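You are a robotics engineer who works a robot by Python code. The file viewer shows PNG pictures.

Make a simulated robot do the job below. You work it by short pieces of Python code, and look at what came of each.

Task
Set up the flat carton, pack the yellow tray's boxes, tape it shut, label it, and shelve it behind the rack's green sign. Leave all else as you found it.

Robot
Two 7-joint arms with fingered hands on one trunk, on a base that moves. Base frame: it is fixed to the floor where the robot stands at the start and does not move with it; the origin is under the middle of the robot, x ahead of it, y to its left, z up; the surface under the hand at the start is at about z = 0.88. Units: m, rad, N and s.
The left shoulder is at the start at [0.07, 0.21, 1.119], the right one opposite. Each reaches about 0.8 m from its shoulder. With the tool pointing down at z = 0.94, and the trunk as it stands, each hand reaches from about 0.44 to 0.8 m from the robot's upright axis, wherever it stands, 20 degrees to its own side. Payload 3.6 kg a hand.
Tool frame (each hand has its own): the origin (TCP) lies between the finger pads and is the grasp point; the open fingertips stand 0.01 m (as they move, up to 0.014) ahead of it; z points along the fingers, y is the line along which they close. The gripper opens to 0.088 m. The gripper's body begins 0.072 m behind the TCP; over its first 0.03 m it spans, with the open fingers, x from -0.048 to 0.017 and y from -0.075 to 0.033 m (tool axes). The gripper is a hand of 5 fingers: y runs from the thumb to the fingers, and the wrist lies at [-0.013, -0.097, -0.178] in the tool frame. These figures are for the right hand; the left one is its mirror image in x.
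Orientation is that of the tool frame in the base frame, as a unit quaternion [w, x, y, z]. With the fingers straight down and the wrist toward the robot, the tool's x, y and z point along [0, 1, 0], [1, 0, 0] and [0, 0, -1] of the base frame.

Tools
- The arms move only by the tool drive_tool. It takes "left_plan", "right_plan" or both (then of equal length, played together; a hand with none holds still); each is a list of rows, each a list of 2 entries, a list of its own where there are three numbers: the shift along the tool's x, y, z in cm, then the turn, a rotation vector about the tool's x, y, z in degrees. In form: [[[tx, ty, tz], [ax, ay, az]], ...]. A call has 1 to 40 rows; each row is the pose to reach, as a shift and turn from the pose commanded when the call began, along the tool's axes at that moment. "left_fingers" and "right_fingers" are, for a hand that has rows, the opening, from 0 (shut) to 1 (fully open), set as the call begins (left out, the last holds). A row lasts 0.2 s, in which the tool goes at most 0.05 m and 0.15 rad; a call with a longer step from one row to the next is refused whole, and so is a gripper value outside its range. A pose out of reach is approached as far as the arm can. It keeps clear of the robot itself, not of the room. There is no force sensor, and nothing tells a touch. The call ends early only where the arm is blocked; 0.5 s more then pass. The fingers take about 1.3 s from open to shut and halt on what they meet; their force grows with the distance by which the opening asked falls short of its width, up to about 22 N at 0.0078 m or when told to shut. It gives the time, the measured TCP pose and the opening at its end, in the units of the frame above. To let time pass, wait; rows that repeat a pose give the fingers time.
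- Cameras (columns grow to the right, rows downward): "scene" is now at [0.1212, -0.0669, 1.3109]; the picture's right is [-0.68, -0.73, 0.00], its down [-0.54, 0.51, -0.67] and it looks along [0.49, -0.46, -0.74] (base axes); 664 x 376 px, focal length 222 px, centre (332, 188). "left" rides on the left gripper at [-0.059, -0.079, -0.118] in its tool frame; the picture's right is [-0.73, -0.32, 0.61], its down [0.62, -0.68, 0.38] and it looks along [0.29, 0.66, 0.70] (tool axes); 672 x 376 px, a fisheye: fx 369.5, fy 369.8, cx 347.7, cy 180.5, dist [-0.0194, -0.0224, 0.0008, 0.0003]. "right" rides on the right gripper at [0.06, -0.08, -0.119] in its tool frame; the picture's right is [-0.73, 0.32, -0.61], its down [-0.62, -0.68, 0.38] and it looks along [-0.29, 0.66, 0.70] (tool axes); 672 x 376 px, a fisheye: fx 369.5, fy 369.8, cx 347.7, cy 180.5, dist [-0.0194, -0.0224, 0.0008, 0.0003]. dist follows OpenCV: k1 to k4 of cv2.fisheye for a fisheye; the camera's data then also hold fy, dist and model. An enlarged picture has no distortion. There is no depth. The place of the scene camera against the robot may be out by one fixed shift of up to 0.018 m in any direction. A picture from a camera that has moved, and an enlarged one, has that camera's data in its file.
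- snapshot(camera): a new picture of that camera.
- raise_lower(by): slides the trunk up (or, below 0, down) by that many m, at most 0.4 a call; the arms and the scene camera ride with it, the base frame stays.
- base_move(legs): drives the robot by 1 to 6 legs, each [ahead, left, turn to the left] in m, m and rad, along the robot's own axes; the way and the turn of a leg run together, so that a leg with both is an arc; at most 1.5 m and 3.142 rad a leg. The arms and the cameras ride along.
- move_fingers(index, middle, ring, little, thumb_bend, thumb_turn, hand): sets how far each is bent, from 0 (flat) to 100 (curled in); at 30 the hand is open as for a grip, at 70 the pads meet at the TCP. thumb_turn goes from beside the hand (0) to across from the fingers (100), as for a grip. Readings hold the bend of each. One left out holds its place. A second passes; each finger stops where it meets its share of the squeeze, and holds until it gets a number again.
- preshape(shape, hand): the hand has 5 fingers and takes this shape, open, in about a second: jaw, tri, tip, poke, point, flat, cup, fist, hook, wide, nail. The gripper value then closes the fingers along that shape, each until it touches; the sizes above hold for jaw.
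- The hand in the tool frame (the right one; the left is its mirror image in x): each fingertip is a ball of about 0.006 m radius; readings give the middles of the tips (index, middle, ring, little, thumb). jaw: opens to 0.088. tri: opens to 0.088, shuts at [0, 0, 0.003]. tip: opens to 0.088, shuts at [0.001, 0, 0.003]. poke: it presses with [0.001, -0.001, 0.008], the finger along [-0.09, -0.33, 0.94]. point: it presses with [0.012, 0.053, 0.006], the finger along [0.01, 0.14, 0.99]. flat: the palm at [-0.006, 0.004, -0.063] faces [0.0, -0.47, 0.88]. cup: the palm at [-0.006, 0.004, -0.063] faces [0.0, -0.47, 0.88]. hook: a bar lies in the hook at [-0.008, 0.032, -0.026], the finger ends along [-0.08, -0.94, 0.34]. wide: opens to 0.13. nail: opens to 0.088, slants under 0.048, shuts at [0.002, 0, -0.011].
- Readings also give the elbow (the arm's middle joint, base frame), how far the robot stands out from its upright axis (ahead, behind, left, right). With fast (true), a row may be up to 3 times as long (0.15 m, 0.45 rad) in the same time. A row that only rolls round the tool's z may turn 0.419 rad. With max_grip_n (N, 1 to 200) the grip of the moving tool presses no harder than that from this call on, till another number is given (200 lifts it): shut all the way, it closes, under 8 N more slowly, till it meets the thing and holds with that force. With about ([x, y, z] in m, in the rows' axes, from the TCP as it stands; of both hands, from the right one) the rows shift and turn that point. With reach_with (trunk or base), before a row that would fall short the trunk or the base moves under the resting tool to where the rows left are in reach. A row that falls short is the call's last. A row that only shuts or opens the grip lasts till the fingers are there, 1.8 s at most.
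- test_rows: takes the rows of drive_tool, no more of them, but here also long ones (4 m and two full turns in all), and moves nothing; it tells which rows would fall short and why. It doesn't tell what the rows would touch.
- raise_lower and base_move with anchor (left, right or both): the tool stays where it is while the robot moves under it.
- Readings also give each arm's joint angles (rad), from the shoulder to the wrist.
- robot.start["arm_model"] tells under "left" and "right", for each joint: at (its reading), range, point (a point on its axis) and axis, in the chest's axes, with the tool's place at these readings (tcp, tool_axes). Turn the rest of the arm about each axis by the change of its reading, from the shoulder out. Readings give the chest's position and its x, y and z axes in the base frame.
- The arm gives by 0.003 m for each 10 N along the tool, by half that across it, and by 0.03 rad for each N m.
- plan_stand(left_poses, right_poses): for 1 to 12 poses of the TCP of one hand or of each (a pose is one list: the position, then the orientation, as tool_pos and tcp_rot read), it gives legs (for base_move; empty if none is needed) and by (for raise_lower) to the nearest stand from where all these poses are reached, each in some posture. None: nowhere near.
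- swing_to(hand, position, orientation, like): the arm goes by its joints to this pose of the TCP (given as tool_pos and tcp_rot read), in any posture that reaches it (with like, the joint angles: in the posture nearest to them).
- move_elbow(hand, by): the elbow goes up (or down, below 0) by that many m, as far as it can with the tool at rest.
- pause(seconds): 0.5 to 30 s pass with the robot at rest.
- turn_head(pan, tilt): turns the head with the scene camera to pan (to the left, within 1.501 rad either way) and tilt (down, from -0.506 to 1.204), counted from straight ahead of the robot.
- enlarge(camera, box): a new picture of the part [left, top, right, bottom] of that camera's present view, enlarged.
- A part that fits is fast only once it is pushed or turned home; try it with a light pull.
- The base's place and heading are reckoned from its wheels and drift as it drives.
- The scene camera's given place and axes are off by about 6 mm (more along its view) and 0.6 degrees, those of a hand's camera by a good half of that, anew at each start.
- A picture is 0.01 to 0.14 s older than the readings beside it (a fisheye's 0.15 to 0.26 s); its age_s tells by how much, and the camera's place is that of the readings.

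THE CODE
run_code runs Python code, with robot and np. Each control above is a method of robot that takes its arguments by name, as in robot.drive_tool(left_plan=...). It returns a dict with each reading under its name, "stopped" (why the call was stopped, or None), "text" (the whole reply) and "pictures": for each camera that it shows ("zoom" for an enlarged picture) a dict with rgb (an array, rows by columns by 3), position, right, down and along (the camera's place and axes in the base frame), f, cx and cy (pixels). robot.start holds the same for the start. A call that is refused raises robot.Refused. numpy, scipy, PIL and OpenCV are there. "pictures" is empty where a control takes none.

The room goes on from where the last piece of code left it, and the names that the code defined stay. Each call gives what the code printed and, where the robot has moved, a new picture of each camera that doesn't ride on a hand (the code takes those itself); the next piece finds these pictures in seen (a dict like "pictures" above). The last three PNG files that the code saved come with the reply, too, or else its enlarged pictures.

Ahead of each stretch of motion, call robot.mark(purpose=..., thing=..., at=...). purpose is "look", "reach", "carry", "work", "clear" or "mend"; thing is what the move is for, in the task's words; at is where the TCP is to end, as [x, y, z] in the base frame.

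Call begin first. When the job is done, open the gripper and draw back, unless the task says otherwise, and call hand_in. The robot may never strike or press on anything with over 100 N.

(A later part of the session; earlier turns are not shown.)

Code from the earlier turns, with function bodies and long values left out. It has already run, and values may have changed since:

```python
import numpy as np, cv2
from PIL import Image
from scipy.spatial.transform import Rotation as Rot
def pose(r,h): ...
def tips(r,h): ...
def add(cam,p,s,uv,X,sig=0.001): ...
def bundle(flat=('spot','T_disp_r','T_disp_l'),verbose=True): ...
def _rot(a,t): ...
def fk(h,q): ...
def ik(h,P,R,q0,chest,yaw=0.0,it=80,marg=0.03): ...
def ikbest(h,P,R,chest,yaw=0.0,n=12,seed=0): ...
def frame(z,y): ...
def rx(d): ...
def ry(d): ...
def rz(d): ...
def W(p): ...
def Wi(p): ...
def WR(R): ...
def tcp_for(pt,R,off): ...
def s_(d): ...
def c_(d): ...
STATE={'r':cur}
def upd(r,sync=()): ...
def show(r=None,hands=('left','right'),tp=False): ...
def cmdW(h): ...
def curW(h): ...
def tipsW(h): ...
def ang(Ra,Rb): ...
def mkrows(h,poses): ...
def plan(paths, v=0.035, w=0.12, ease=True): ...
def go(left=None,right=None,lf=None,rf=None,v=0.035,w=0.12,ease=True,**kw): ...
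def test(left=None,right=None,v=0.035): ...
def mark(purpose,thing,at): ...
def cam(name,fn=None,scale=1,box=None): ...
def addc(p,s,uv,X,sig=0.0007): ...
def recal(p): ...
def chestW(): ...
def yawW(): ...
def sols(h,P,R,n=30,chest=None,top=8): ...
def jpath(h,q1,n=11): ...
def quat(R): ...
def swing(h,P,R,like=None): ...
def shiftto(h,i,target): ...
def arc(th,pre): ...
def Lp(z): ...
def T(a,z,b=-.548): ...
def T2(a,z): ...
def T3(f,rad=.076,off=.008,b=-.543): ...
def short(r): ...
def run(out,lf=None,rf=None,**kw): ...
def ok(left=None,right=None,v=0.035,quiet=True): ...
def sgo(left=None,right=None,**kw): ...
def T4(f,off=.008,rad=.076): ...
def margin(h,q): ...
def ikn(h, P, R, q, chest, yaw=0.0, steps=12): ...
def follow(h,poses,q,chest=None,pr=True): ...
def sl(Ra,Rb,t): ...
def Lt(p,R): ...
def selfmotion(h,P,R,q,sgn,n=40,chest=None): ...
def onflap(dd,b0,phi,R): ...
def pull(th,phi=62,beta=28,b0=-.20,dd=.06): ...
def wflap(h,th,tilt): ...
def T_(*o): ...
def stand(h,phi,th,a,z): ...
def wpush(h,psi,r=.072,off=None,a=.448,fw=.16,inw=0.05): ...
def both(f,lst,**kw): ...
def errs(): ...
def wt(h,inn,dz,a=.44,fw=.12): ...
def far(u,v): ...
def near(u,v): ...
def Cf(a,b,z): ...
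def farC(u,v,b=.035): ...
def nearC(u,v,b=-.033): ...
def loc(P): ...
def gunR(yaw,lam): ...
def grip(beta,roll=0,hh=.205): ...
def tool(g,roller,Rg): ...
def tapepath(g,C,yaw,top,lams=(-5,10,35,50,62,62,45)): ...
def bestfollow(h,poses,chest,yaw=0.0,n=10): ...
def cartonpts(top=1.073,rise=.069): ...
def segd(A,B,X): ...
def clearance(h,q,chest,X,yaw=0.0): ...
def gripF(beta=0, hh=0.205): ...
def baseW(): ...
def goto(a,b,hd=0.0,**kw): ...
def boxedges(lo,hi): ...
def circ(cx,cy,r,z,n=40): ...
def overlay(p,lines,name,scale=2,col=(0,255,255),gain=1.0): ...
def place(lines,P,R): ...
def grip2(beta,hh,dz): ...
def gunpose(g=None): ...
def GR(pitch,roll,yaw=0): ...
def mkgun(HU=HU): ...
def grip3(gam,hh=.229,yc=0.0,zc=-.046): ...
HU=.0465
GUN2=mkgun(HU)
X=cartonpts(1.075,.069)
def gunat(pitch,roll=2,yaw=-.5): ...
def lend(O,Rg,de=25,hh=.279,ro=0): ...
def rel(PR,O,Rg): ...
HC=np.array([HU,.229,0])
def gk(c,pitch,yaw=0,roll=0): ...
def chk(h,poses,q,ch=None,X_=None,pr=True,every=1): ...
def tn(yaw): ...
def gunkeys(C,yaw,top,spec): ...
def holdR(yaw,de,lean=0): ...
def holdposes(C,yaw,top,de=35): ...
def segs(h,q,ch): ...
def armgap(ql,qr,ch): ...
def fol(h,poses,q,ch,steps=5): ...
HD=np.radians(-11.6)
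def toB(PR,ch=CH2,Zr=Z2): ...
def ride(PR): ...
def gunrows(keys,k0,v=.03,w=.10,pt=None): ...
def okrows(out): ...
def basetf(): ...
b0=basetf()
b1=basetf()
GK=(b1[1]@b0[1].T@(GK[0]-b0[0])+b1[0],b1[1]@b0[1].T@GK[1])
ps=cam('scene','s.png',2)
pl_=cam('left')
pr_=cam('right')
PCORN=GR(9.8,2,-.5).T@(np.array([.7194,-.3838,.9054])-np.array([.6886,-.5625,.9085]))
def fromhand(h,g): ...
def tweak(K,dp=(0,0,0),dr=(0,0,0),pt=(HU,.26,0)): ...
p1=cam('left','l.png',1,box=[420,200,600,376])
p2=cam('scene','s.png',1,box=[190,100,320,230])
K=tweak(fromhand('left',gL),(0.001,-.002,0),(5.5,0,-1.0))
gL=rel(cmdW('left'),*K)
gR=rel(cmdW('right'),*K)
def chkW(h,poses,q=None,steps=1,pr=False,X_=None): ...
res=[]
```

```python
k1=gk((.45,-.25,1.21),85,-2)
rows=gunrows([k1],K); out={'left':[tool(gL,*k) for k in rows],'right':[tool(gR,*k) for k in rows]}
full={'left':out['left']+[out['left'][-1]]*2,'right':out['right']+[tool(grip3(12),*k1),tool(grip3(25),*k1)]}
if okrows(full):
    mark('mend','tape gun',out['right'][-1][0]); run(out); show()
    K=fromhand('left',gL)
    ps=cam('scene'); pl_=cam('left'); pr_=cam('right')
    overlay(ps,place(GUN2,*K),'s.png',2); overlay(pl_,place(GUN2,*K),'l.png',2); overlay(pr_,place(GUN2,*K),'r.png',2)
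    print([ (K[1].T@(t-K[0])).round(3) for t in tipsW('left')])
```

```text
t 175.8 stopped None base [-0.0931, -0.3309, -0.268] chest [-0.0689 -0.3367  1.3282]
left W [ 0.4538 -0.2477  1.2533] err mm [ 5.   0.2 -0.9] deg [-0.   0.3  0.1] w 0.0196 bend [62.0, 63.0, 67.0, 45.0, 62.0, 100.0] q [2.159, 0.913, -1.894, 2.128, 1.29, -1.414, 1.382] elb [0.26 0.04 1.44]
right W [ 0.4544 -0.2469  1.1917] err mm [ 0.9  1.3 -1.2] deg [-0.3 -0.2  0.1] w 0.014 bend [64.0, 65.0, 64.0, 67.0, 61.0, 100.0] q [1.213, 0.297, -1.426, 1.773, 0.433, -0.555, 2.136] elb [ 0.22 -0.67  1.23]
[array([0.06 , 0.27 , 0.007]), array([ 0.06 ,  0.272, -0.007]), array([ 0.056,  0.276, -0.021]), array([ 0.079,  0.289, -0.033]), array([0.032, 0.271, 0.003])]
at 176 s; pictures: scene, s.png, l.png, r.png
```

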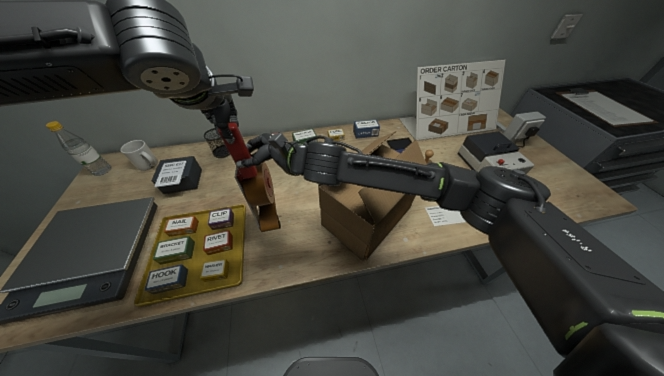

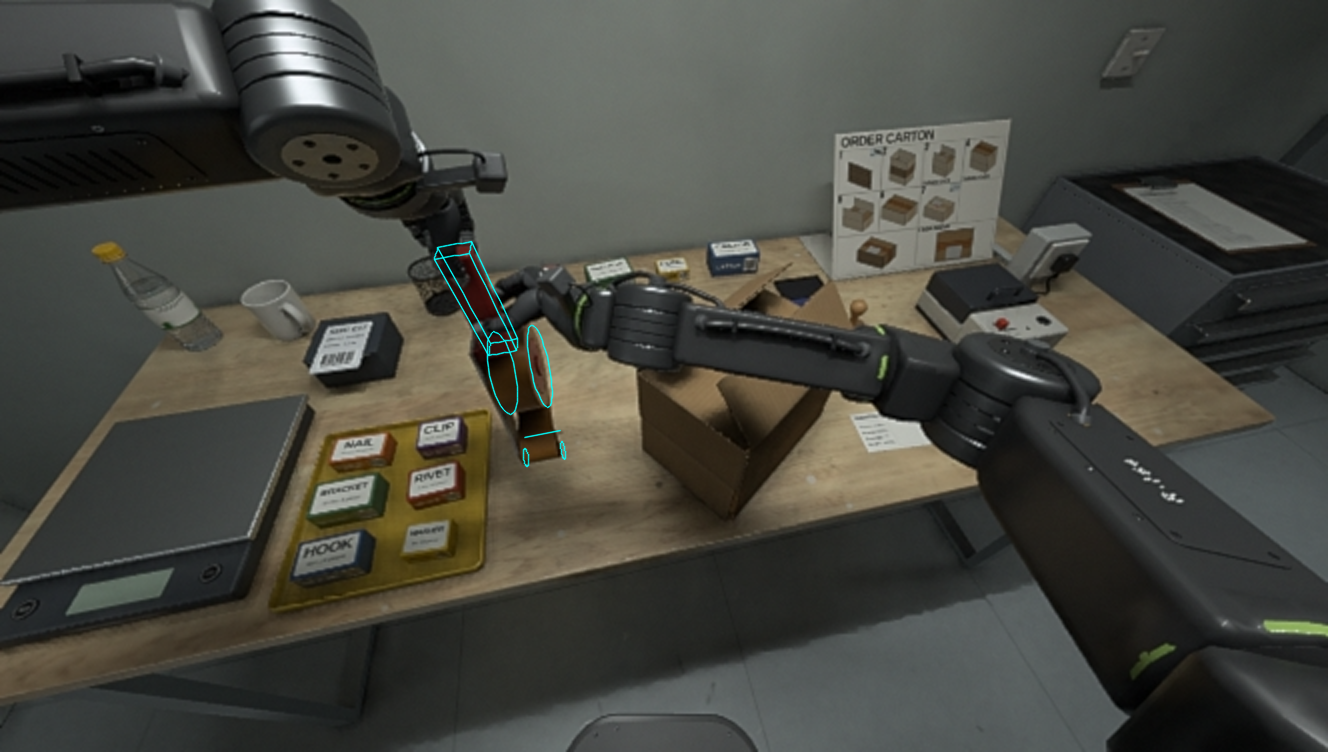

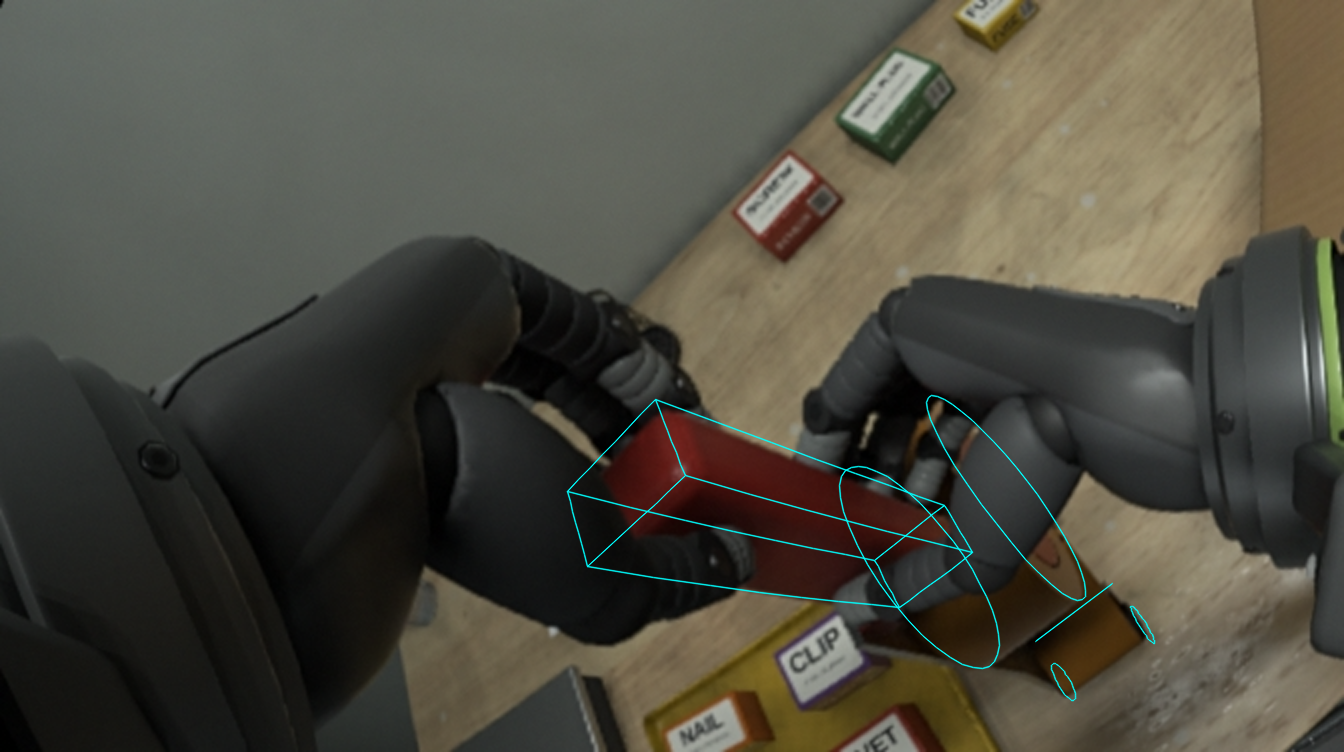

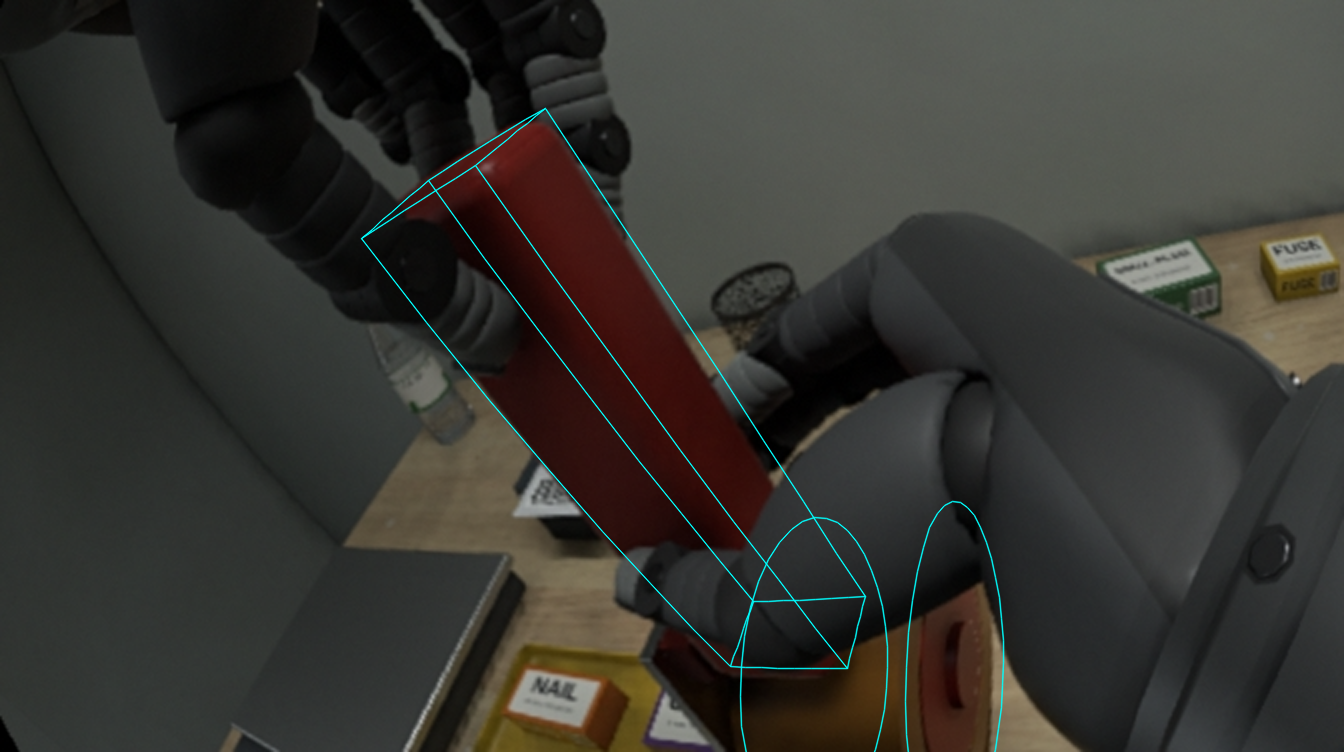

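```python
def planeview(p,Op,U,V,ur,vr,res=.0002,name=None,grid=.01,gain=1.8,lines=()):
    us=np.arange(ur[0],ur[1],res); vs=np.arange(vr[0],vr[1],res); UU,VV=np.meshgrid(us,vs)
    q=np.array(Op)+UU[...,None]*U+VV[...,None]*V-np.array(p['position'])
    c0=q@p['right'];c1=q@p['down'];c2=q@p['along']
    if p.get('model')=='fisheye':
        r=np.hypot(c0,c1); th=np.arctan2(r,c2); k=p['dist']; s=th*(1+k[0]*th**2+k[1]*th**4+k[2]*th**6+k[3]*th**8)/np.maximum(r,1e-9)
        A=p['cx']+p['f']*c0*s;B=p['cy']+p['fy']*c1*s
    else: A=p['cx']+p['f']*c0/c2;B=p['cy']+p['f']*c1/c2
    im=cv2.remap(np.clip(p['rgb']*gain,0,255).astype(np.uint8),A.astype(np.float32),B.astype(np.float32),cv2.INTER_CUBIC)
    px=lambda u,v:(int(round((u-ur[0])/res)),int(round((v-vr[0])/res)))
    for u in np.arange(np.ceil(ur[0]/grid-1e-6)*grid,ur[1],grid):
        cv2.putText(im,'%d'%round(u*1000),(px(u,0)[0]-10,12),0,.4,(0,255,255),1)
        for v in np.arange(np.ceil(vr[0]/grid-1e-6)*grid,vr[1],grid): cv2.drawMarker(im,px(u,v),(0,255,255),cv2.MARKER_CROSS,5,1)
    for v in np.arange(np.ceil(vr[0]/grid-1e-6)*grid,vr[1],grid): cv2.putText(im,'%d'%round(v*1000),(2,px(0,v)[1]+4),0,.4,(0,255,255),1)
    for L in lines: cv2.polylines(im,[np.array([px(*x) for x in L],np.int32)],False,(255,255,0),1,cv2.LINE_AA)
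    if name: Image.fromarray(im).save(name)
    return im
mark('mend','tape gun',tool(grip3(25),*K)[0])
run({'right':[cmdW('right')]},None,0.75)
show()
pl_=cam('left'); pr_=cam('right'); p1=cam('left',box=[350,100,650,376])
def hsec(gam,yc=0,zc=-.046):
    u=np.array([c_(gam),s_(gam)]);n=np.array([-s_(gam),c_(gam)]); return [np.array([yc,zc])+a*.01*u+b*.016*n for a,b in((1,1),(1,-1),(-1,-1),(-1,1),(1,1))]
P,R=curW('right'); planeview(p1,P+R[:,0]*.008,R[:,1],R[:,2],(-.07,.07),(-.11,.03),name='h.png',lines=[hsec(25)])
K=fromhand('left',gL)
overlay(pl_,place(GUN2,*K),'l.png',2); overlay(pr_,place(GUN2,*K),'r.png',2)
```

```text
t 177.5 stopped None base [-0.0931, -0.3309, -0.268] chest [-0.0692 -0.3368  1.3283]
left W [ 0.4527 -0.2471  1.2526] err mm [ 3.8  0.8 -1.6] deg [-0.   0.3  0. ] w 0.0189 bend [62.0, 63.0, 68.0, 45.0, 62.0, 100.0] q [2.155, 0.916, -1.895, 2.131, 1.286, -1.412, 1.382] elb [0.26 0.04 1.43]
right W [ 0.453  -0.2481  1.1932] err mm [-0.4 -0.   0.3] deg [-0.4  0.3  0.2] w 0.0665 bend [40.0, 40.0, 40.0, 41.0, 39.0, 99.0] q [1.216, 0.297, -1.428, 1.773, 0.445, -0.557, 2.138] elb [ 0.22 -0.68  1.23]
at 177 s; pictures: scene, h.png, l.png, r.png
```

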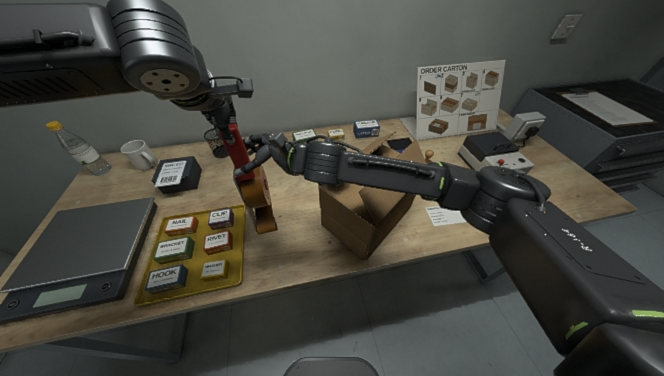

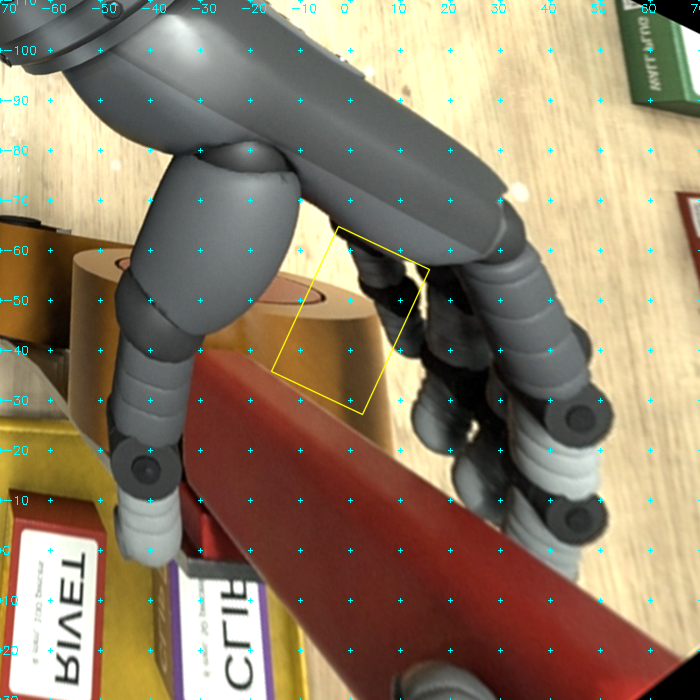

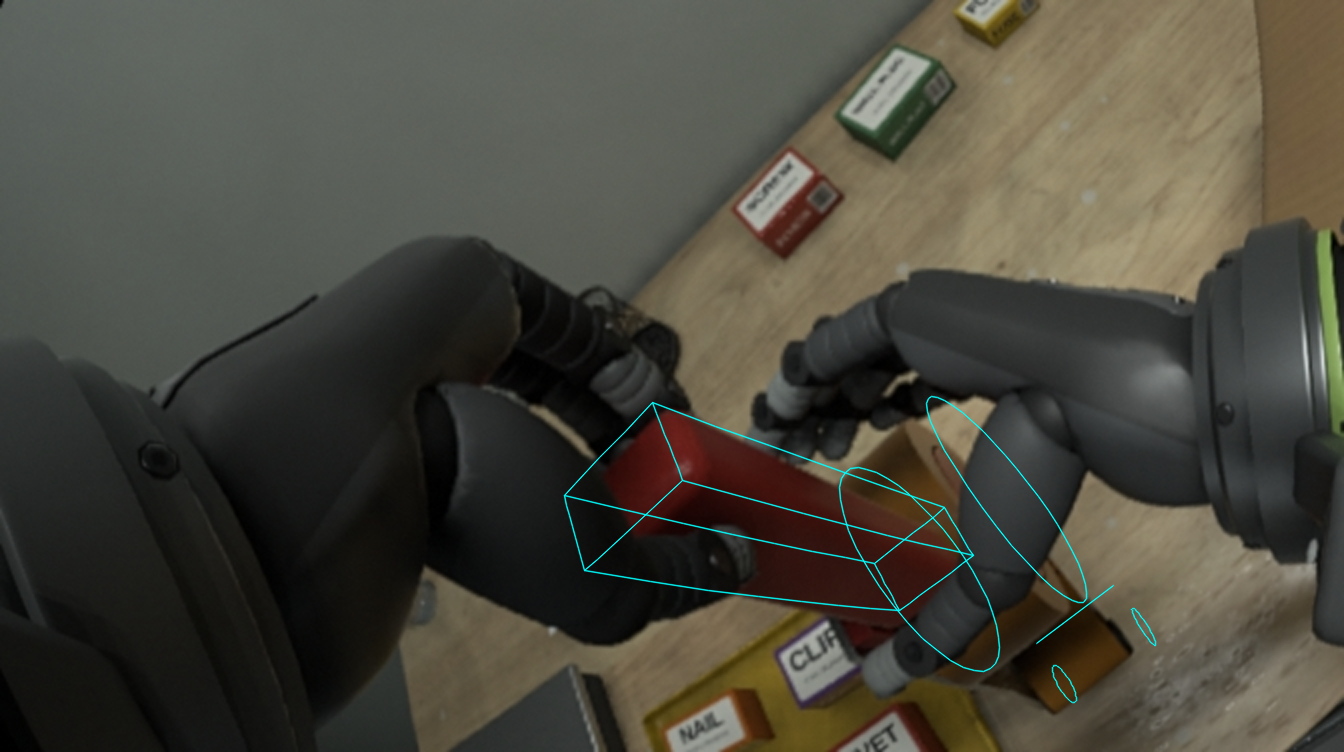

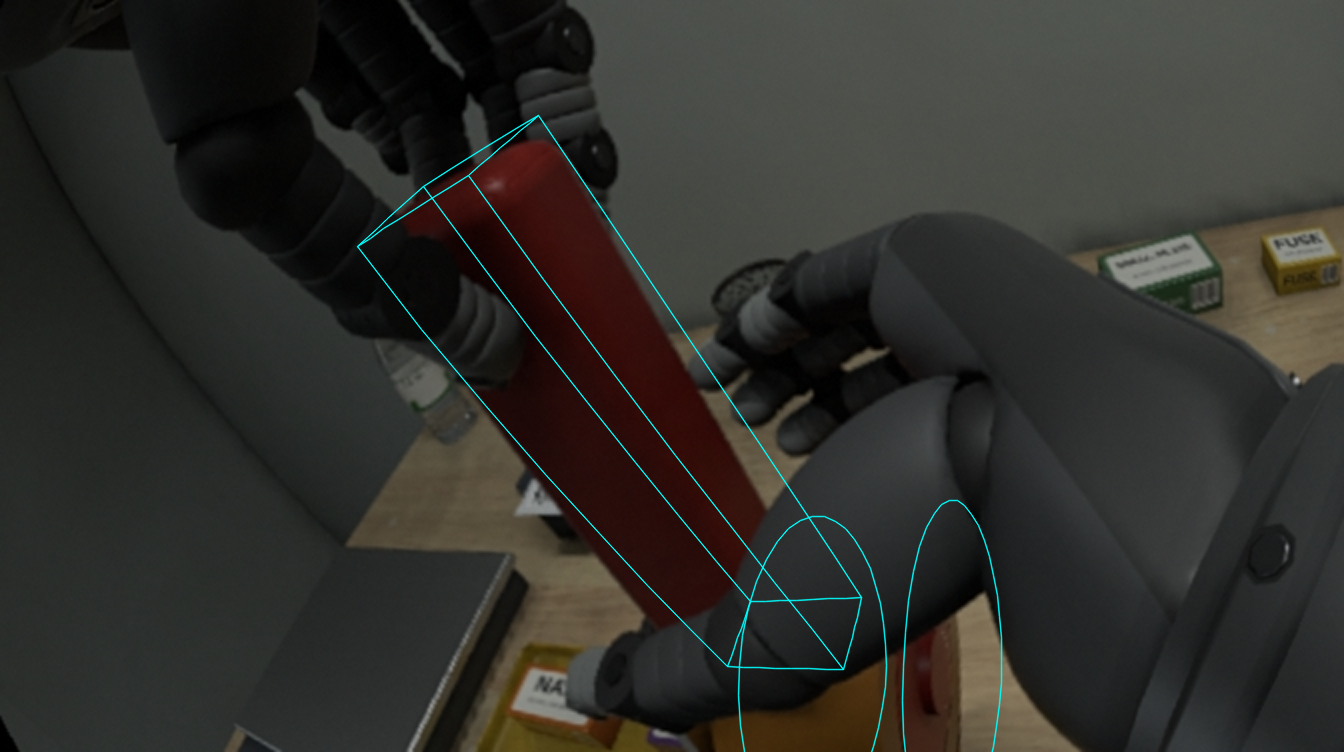

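```python
p1=cam('left','l.png',1,box=[420,200,600,376]); p2=cam('scene','s.png',1,box=[205,110,305,245])
K2=tweak(K,(0.0005,-.002,0),(2.8,0,-.5))
overlay(p1,place(GUN2,*K2),'l.png',1,gain=1.4); overlay(p2,place(GUN2,*K2),'s.png',2,gain=1.4);overlay(pr_,place(GUN2,*K2),'r.png',2,gain=1.5)
```

```text
at 177 s; pictures: l.png, s.png, r.png
```

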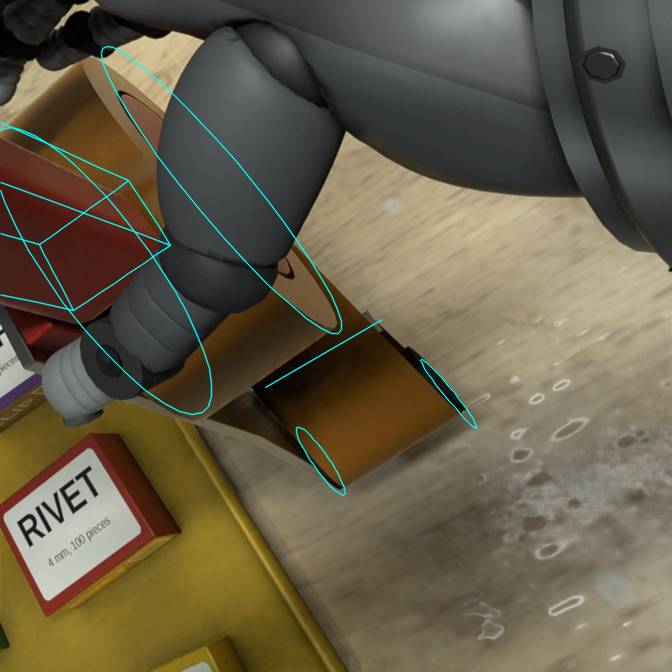

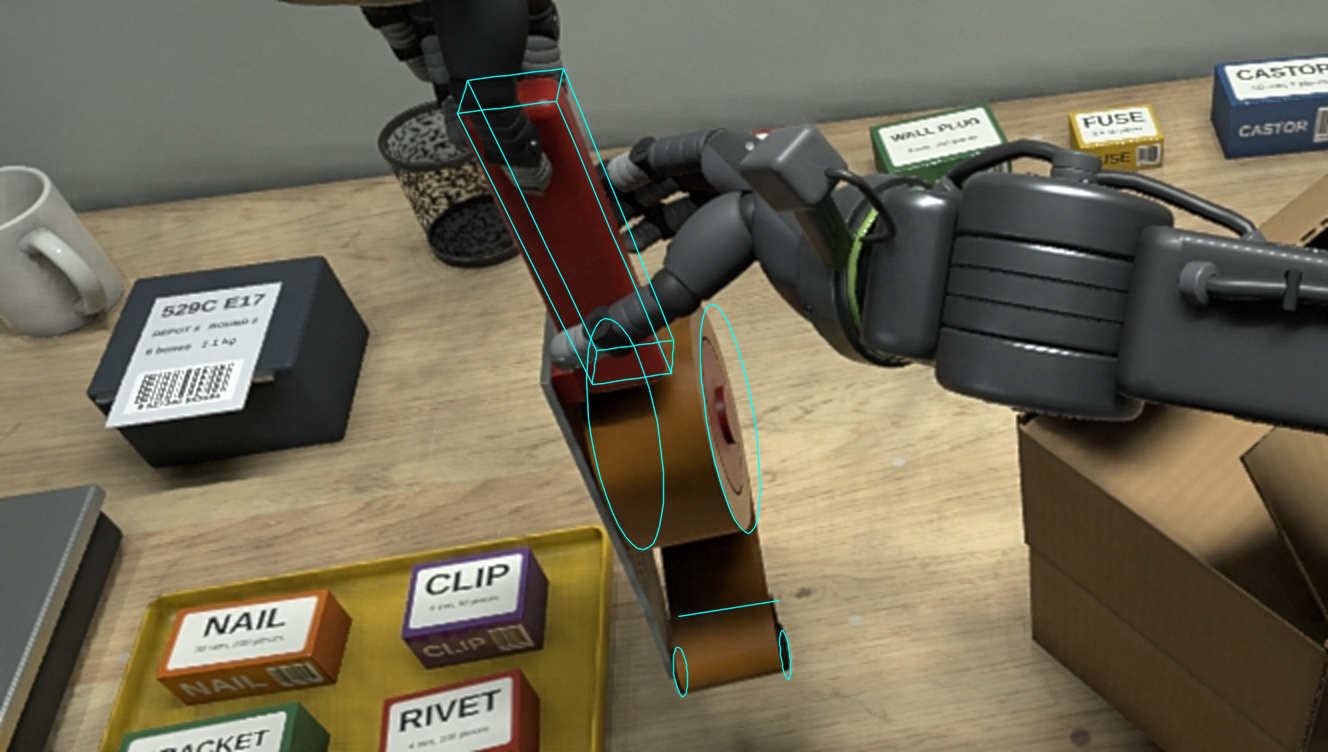

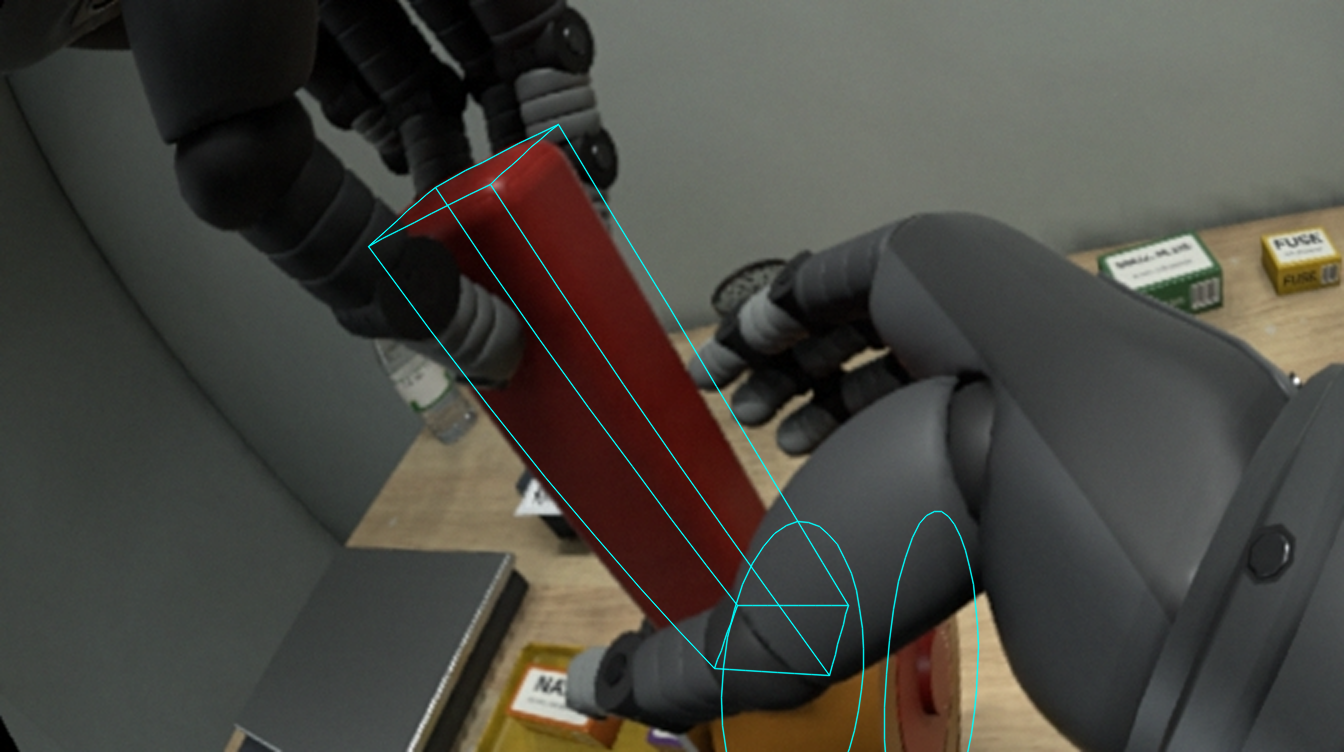

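```python
K2=tweak(K2,(0,0,-.002),(0,0,0))
g=grip3(25,.228,.002,-.045)
path=[tool(grip3(10,.226,.001,-.02),*K2),tool(g,*K2)]
print(chkW('right',path,pr=True)[:2])
sgo(right=path,v=.015,w=.1)
show()
pl_=cam('left'); pr_=cam('right'); p1=cam('left',box=[330,100,630,376])
P,R=curW('right'); planeview(p1,P+R[:,0]*.008,R[:,1],R[:,2],(-.07,.07),(-.11,.03),name='h.png',lines=[hsec(25,.002,-.045)])
overlay(pl_,place(GUN2,*K2),'l.png',2,gain=1.4); overlay(pr_,place(GUN2,*K2),'r.png',2,gain=1.5)
```

```text
r [ 0.77  0.13 -1.11  1.74  0.02 -0.51  2.26] 0.53 elb [ 0.17 -0.62  1.12] [0.102, 0.028, 0.068, 0.153]
   r [ 0.64 -0.08 -1.06  1.68 -0.38 -0.74  2.38] 0.32 elb [ 0.15 -0.55  1.09] [0.086, 0.065, 0.117, 0.193]
(0.32, 0.028)
t 179.5 stopped None base [-0.0931, -0.3309, -0.268] chest [-0.0694 -0.3363  1.3278]
left W [ 0.4529 -0.2472  1.2524] err mm [ 4.   0.6 -1.8] deg [-0.   0.5  0. ] w 0.0185 bend [62.0, 63.0, 68.0, 45.0, 62.0, 100.0] q [2.155, 0.913, -1.894, 2.128, 1.288, -1.414, 1.382] elb [0.26 0.04 1.44]
right W [ 0.4728 -0.2059  1.203 ] err mm [ 0.3 -1.  -0.4] deg [-0.4  0.3  0.1] w 0.0665 bend [40.0, 40.0, 40.0, 41.0, 39.0, 99.0] q [0.695, -0.049, -1.101, 1.689, -0.374, -0.77, 2.435] elb [ 0.16 -0.56  1.1 ]
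at 180 s; pictures: scene, h.png, l.png, r.png
```

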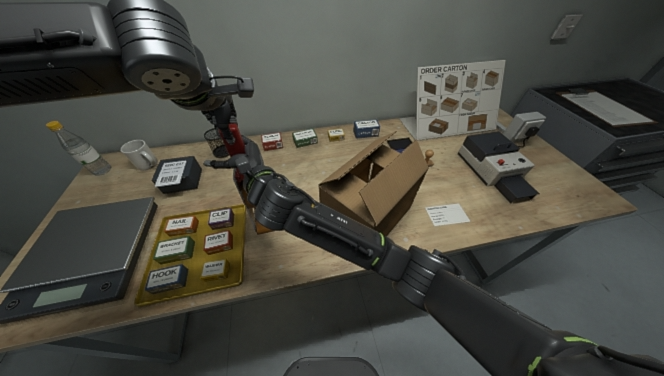

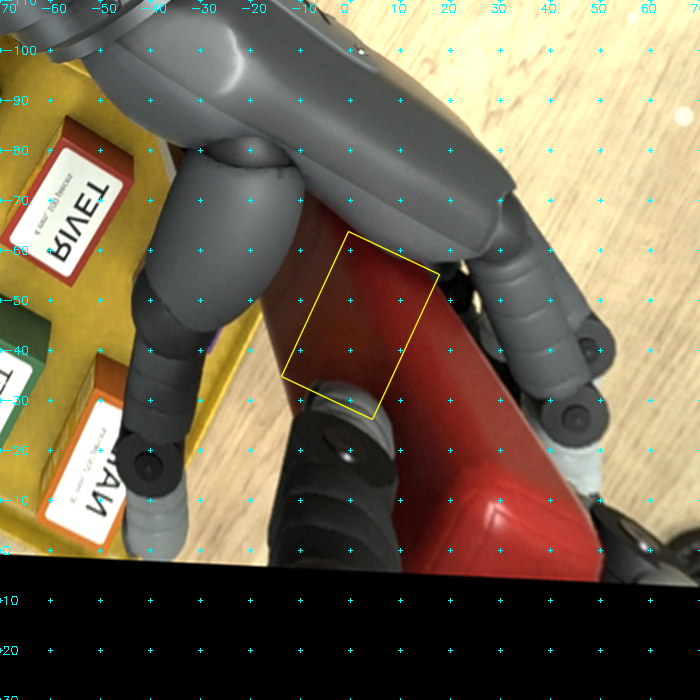

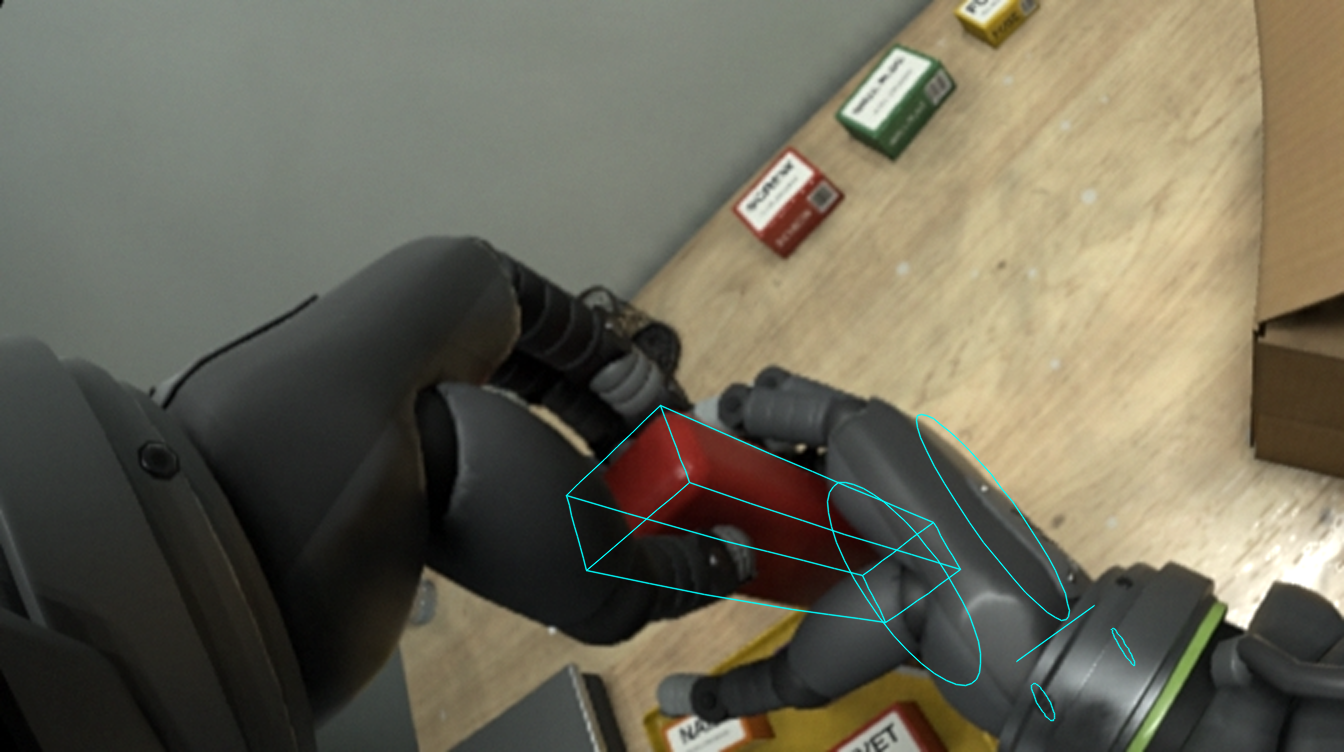

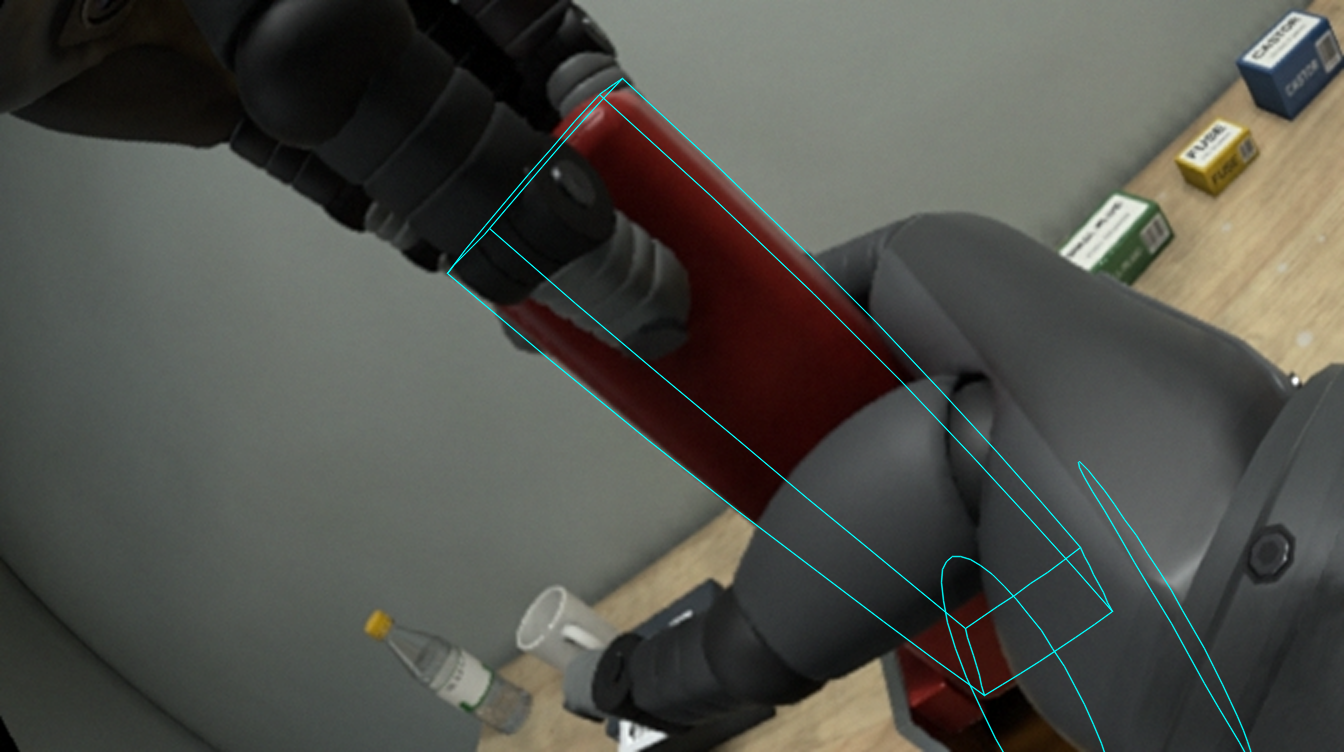

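```python
upd(robot.move_fingers(index=100,middle=100,ring=100,little=100,hand='right'))
show(); print(STATE['r']['right_fingertips'])
pl_=cam('left'); pr_=cam('right'); p1=cam('left',box=[300,120,560,376])
P,R=curW('right'); planeview(p1,P+R[:,0]*.008,R[:,1],R[:,2],(-.07,.07),(-.11,.03),name='h.png',lines=[hsec(25,.002,-.045)])
overlay(pr_,place(GUN2,*K2),'r.png',2,gain=1.5); p2=cam('scene','s.png',2,box=[190,110,290,200])
```

```text
t 180.9 stopped None base [-0.0931, -0.3309, -0.268] chest [-0.0695 -0.3363  1.3278]
left W [ 0.4524 -0.247   1.2528] err mm [ 3.5  0.9 -1.4] deg [-0.   0.5  0. ] w 0.0184 bend [62.0, 63.0, 68.0, 45.0, 62.0, 100.0] q [2.155, 0.913, -1.894, 2.128, 1.292, -1.414, 1.379] elb [0.26 0.04 1.44]
right W [ 0.4729 -0.2057  1.2026] err mm [ 0.4 -0.7 -0.8] deg [-0.2 -0.   0.3] w 0.0205 bend [78.0, 78.0, 77.0, 73.0, 44.0, 99.0] q [0.695, -0.049, -1.101, 1.686, -0.374, -0.764, 2.436] elb [ 0.16 -0.56  1.1 ]
[[0.0037, -0.0069, -0.0083], [-0.0088, -0.0022, -0.011], [-0.0221, -0.0041, -0.012], [-0.0328, -0.0004, -0.011], [0.0005, -0.0397, 0.0029]]
at 181 s; pictures: scene, h.png, r.png, s.png
```

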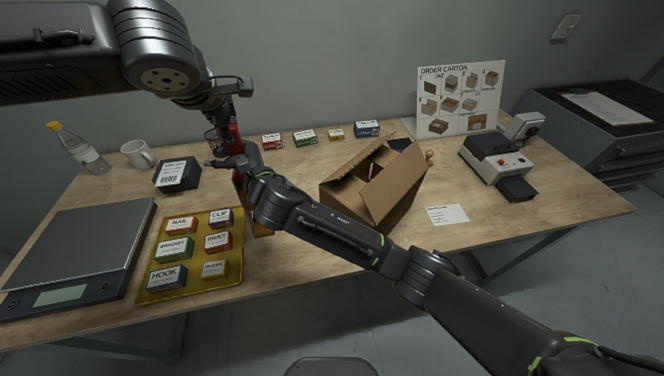

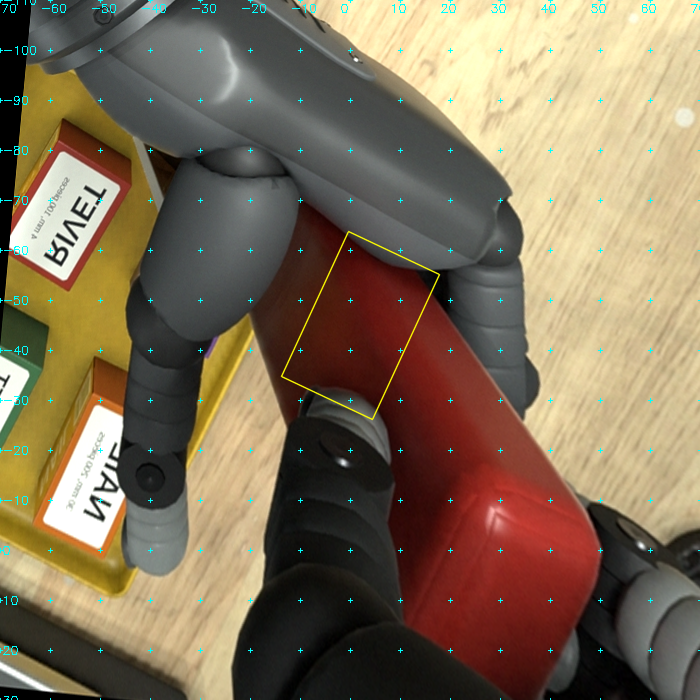

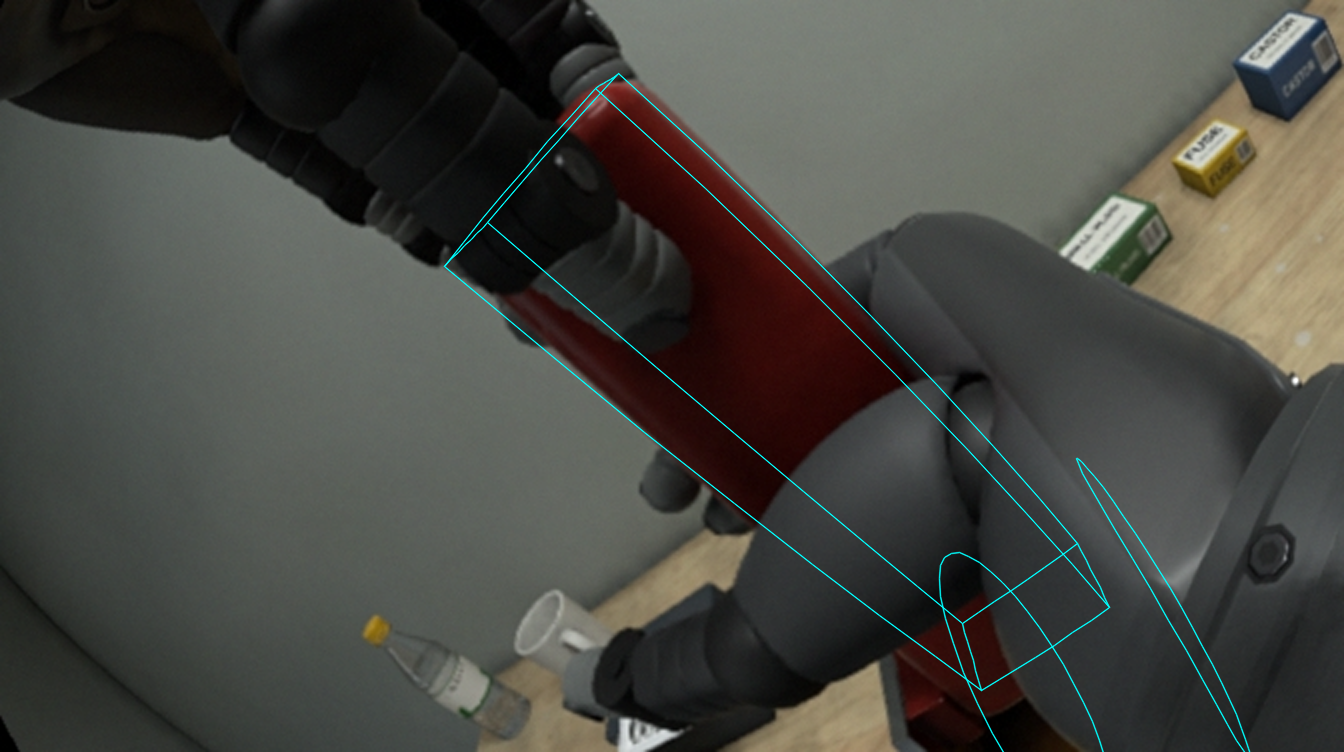

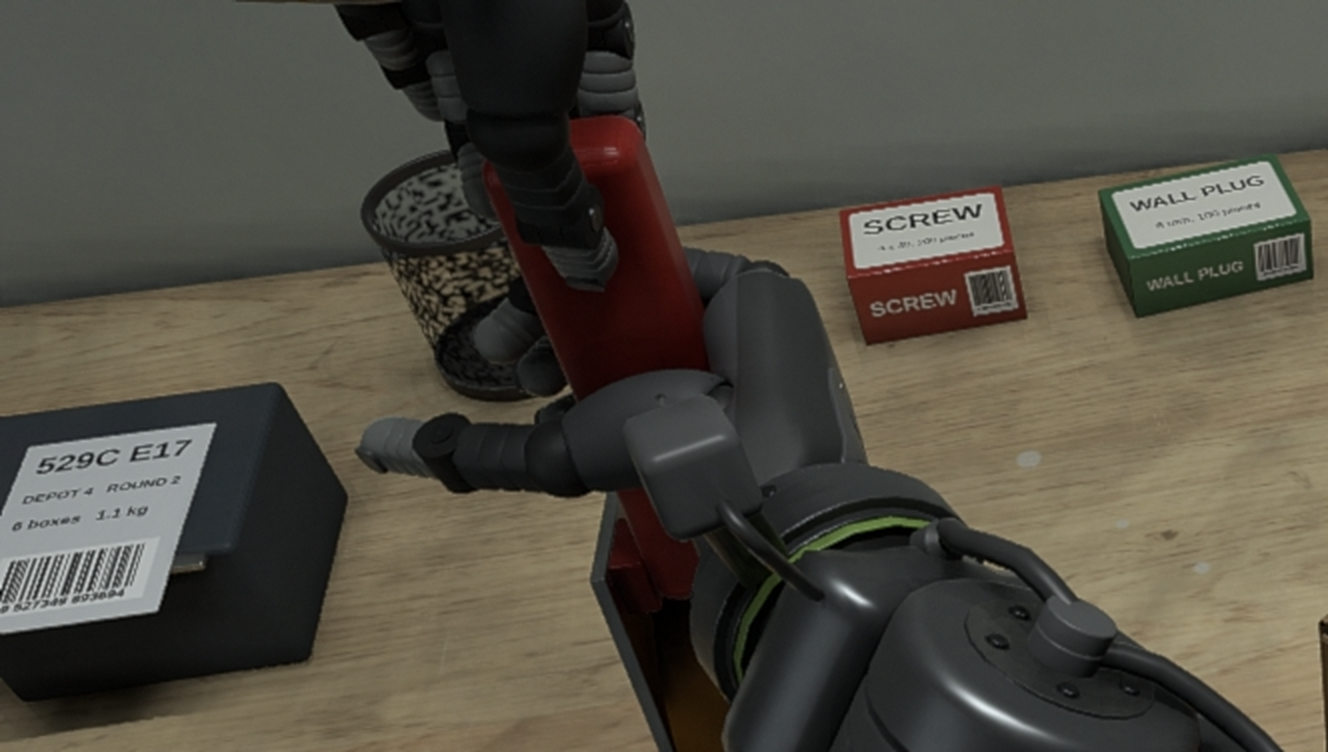

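```python
upd(robot.move_fingers(index=100,middle=100,ring=100,little=100,thumb_bend=100,hand='right'))
show(); print(STATE['r']['right_fingertips'])
pl_=cam('left'); pr_=cam('right'); p1=cam('left',box=[300,120,560,376])
P,R=curW('right'); planeview(p1,P+R[:,0]*.008,R[:,1],R[:,2],(-.07,.07),(-.11,.03),name='h.png',lines=[hsec(25,.002,-.045)])
overlay(pr_,place(GUN2,*K2),'r.png',2,gain=1.5); p2=cam('scene','s.png',2,box=[190,110,290,200])
```

```text
t 182.4 stopped None base [-0.0931, -0.3309, -0.268] chest [-0.0695 -0.3363  1.3278]
left W [ 0.4526 -0.2476  1.2525] err mm [ 3.8  0.3 -1.7] deg [-0.2  0.5  0. ] w 0.018 bend [62.0, 62.0, 68.0, 45.0, 62.0, 100.0] q [2.154, 0.913, -1.894, 2.126, 1.292, -1.412, 1.379] elb [0.26 0.04 1.44]
right W [ 0.4729 -0.2052  1.2034] err mm [ 0.4 -0.3  0. ] deg [-0.4  0.   0.3] w 0.0007 bend [83.0, 90.0, 90.0, 78.0, 62.0, 100.0] q [0.695, -0.052, -1.103, 1.686, -0.379, -0.766, 2.435] elb [ 0.16 -0.56  1.1 ]
[[0.0043, -0.0078, -0.0211], [-0.0094, -0.0138, -0.0315], [-0.0202, -0.0195, -0.0358], [-0.0302, -0.0067, -0.018], [0.0049, -0.0013, -0.0057]]
at 182 s; pictures: scene, h.png, r.png, s.png
```

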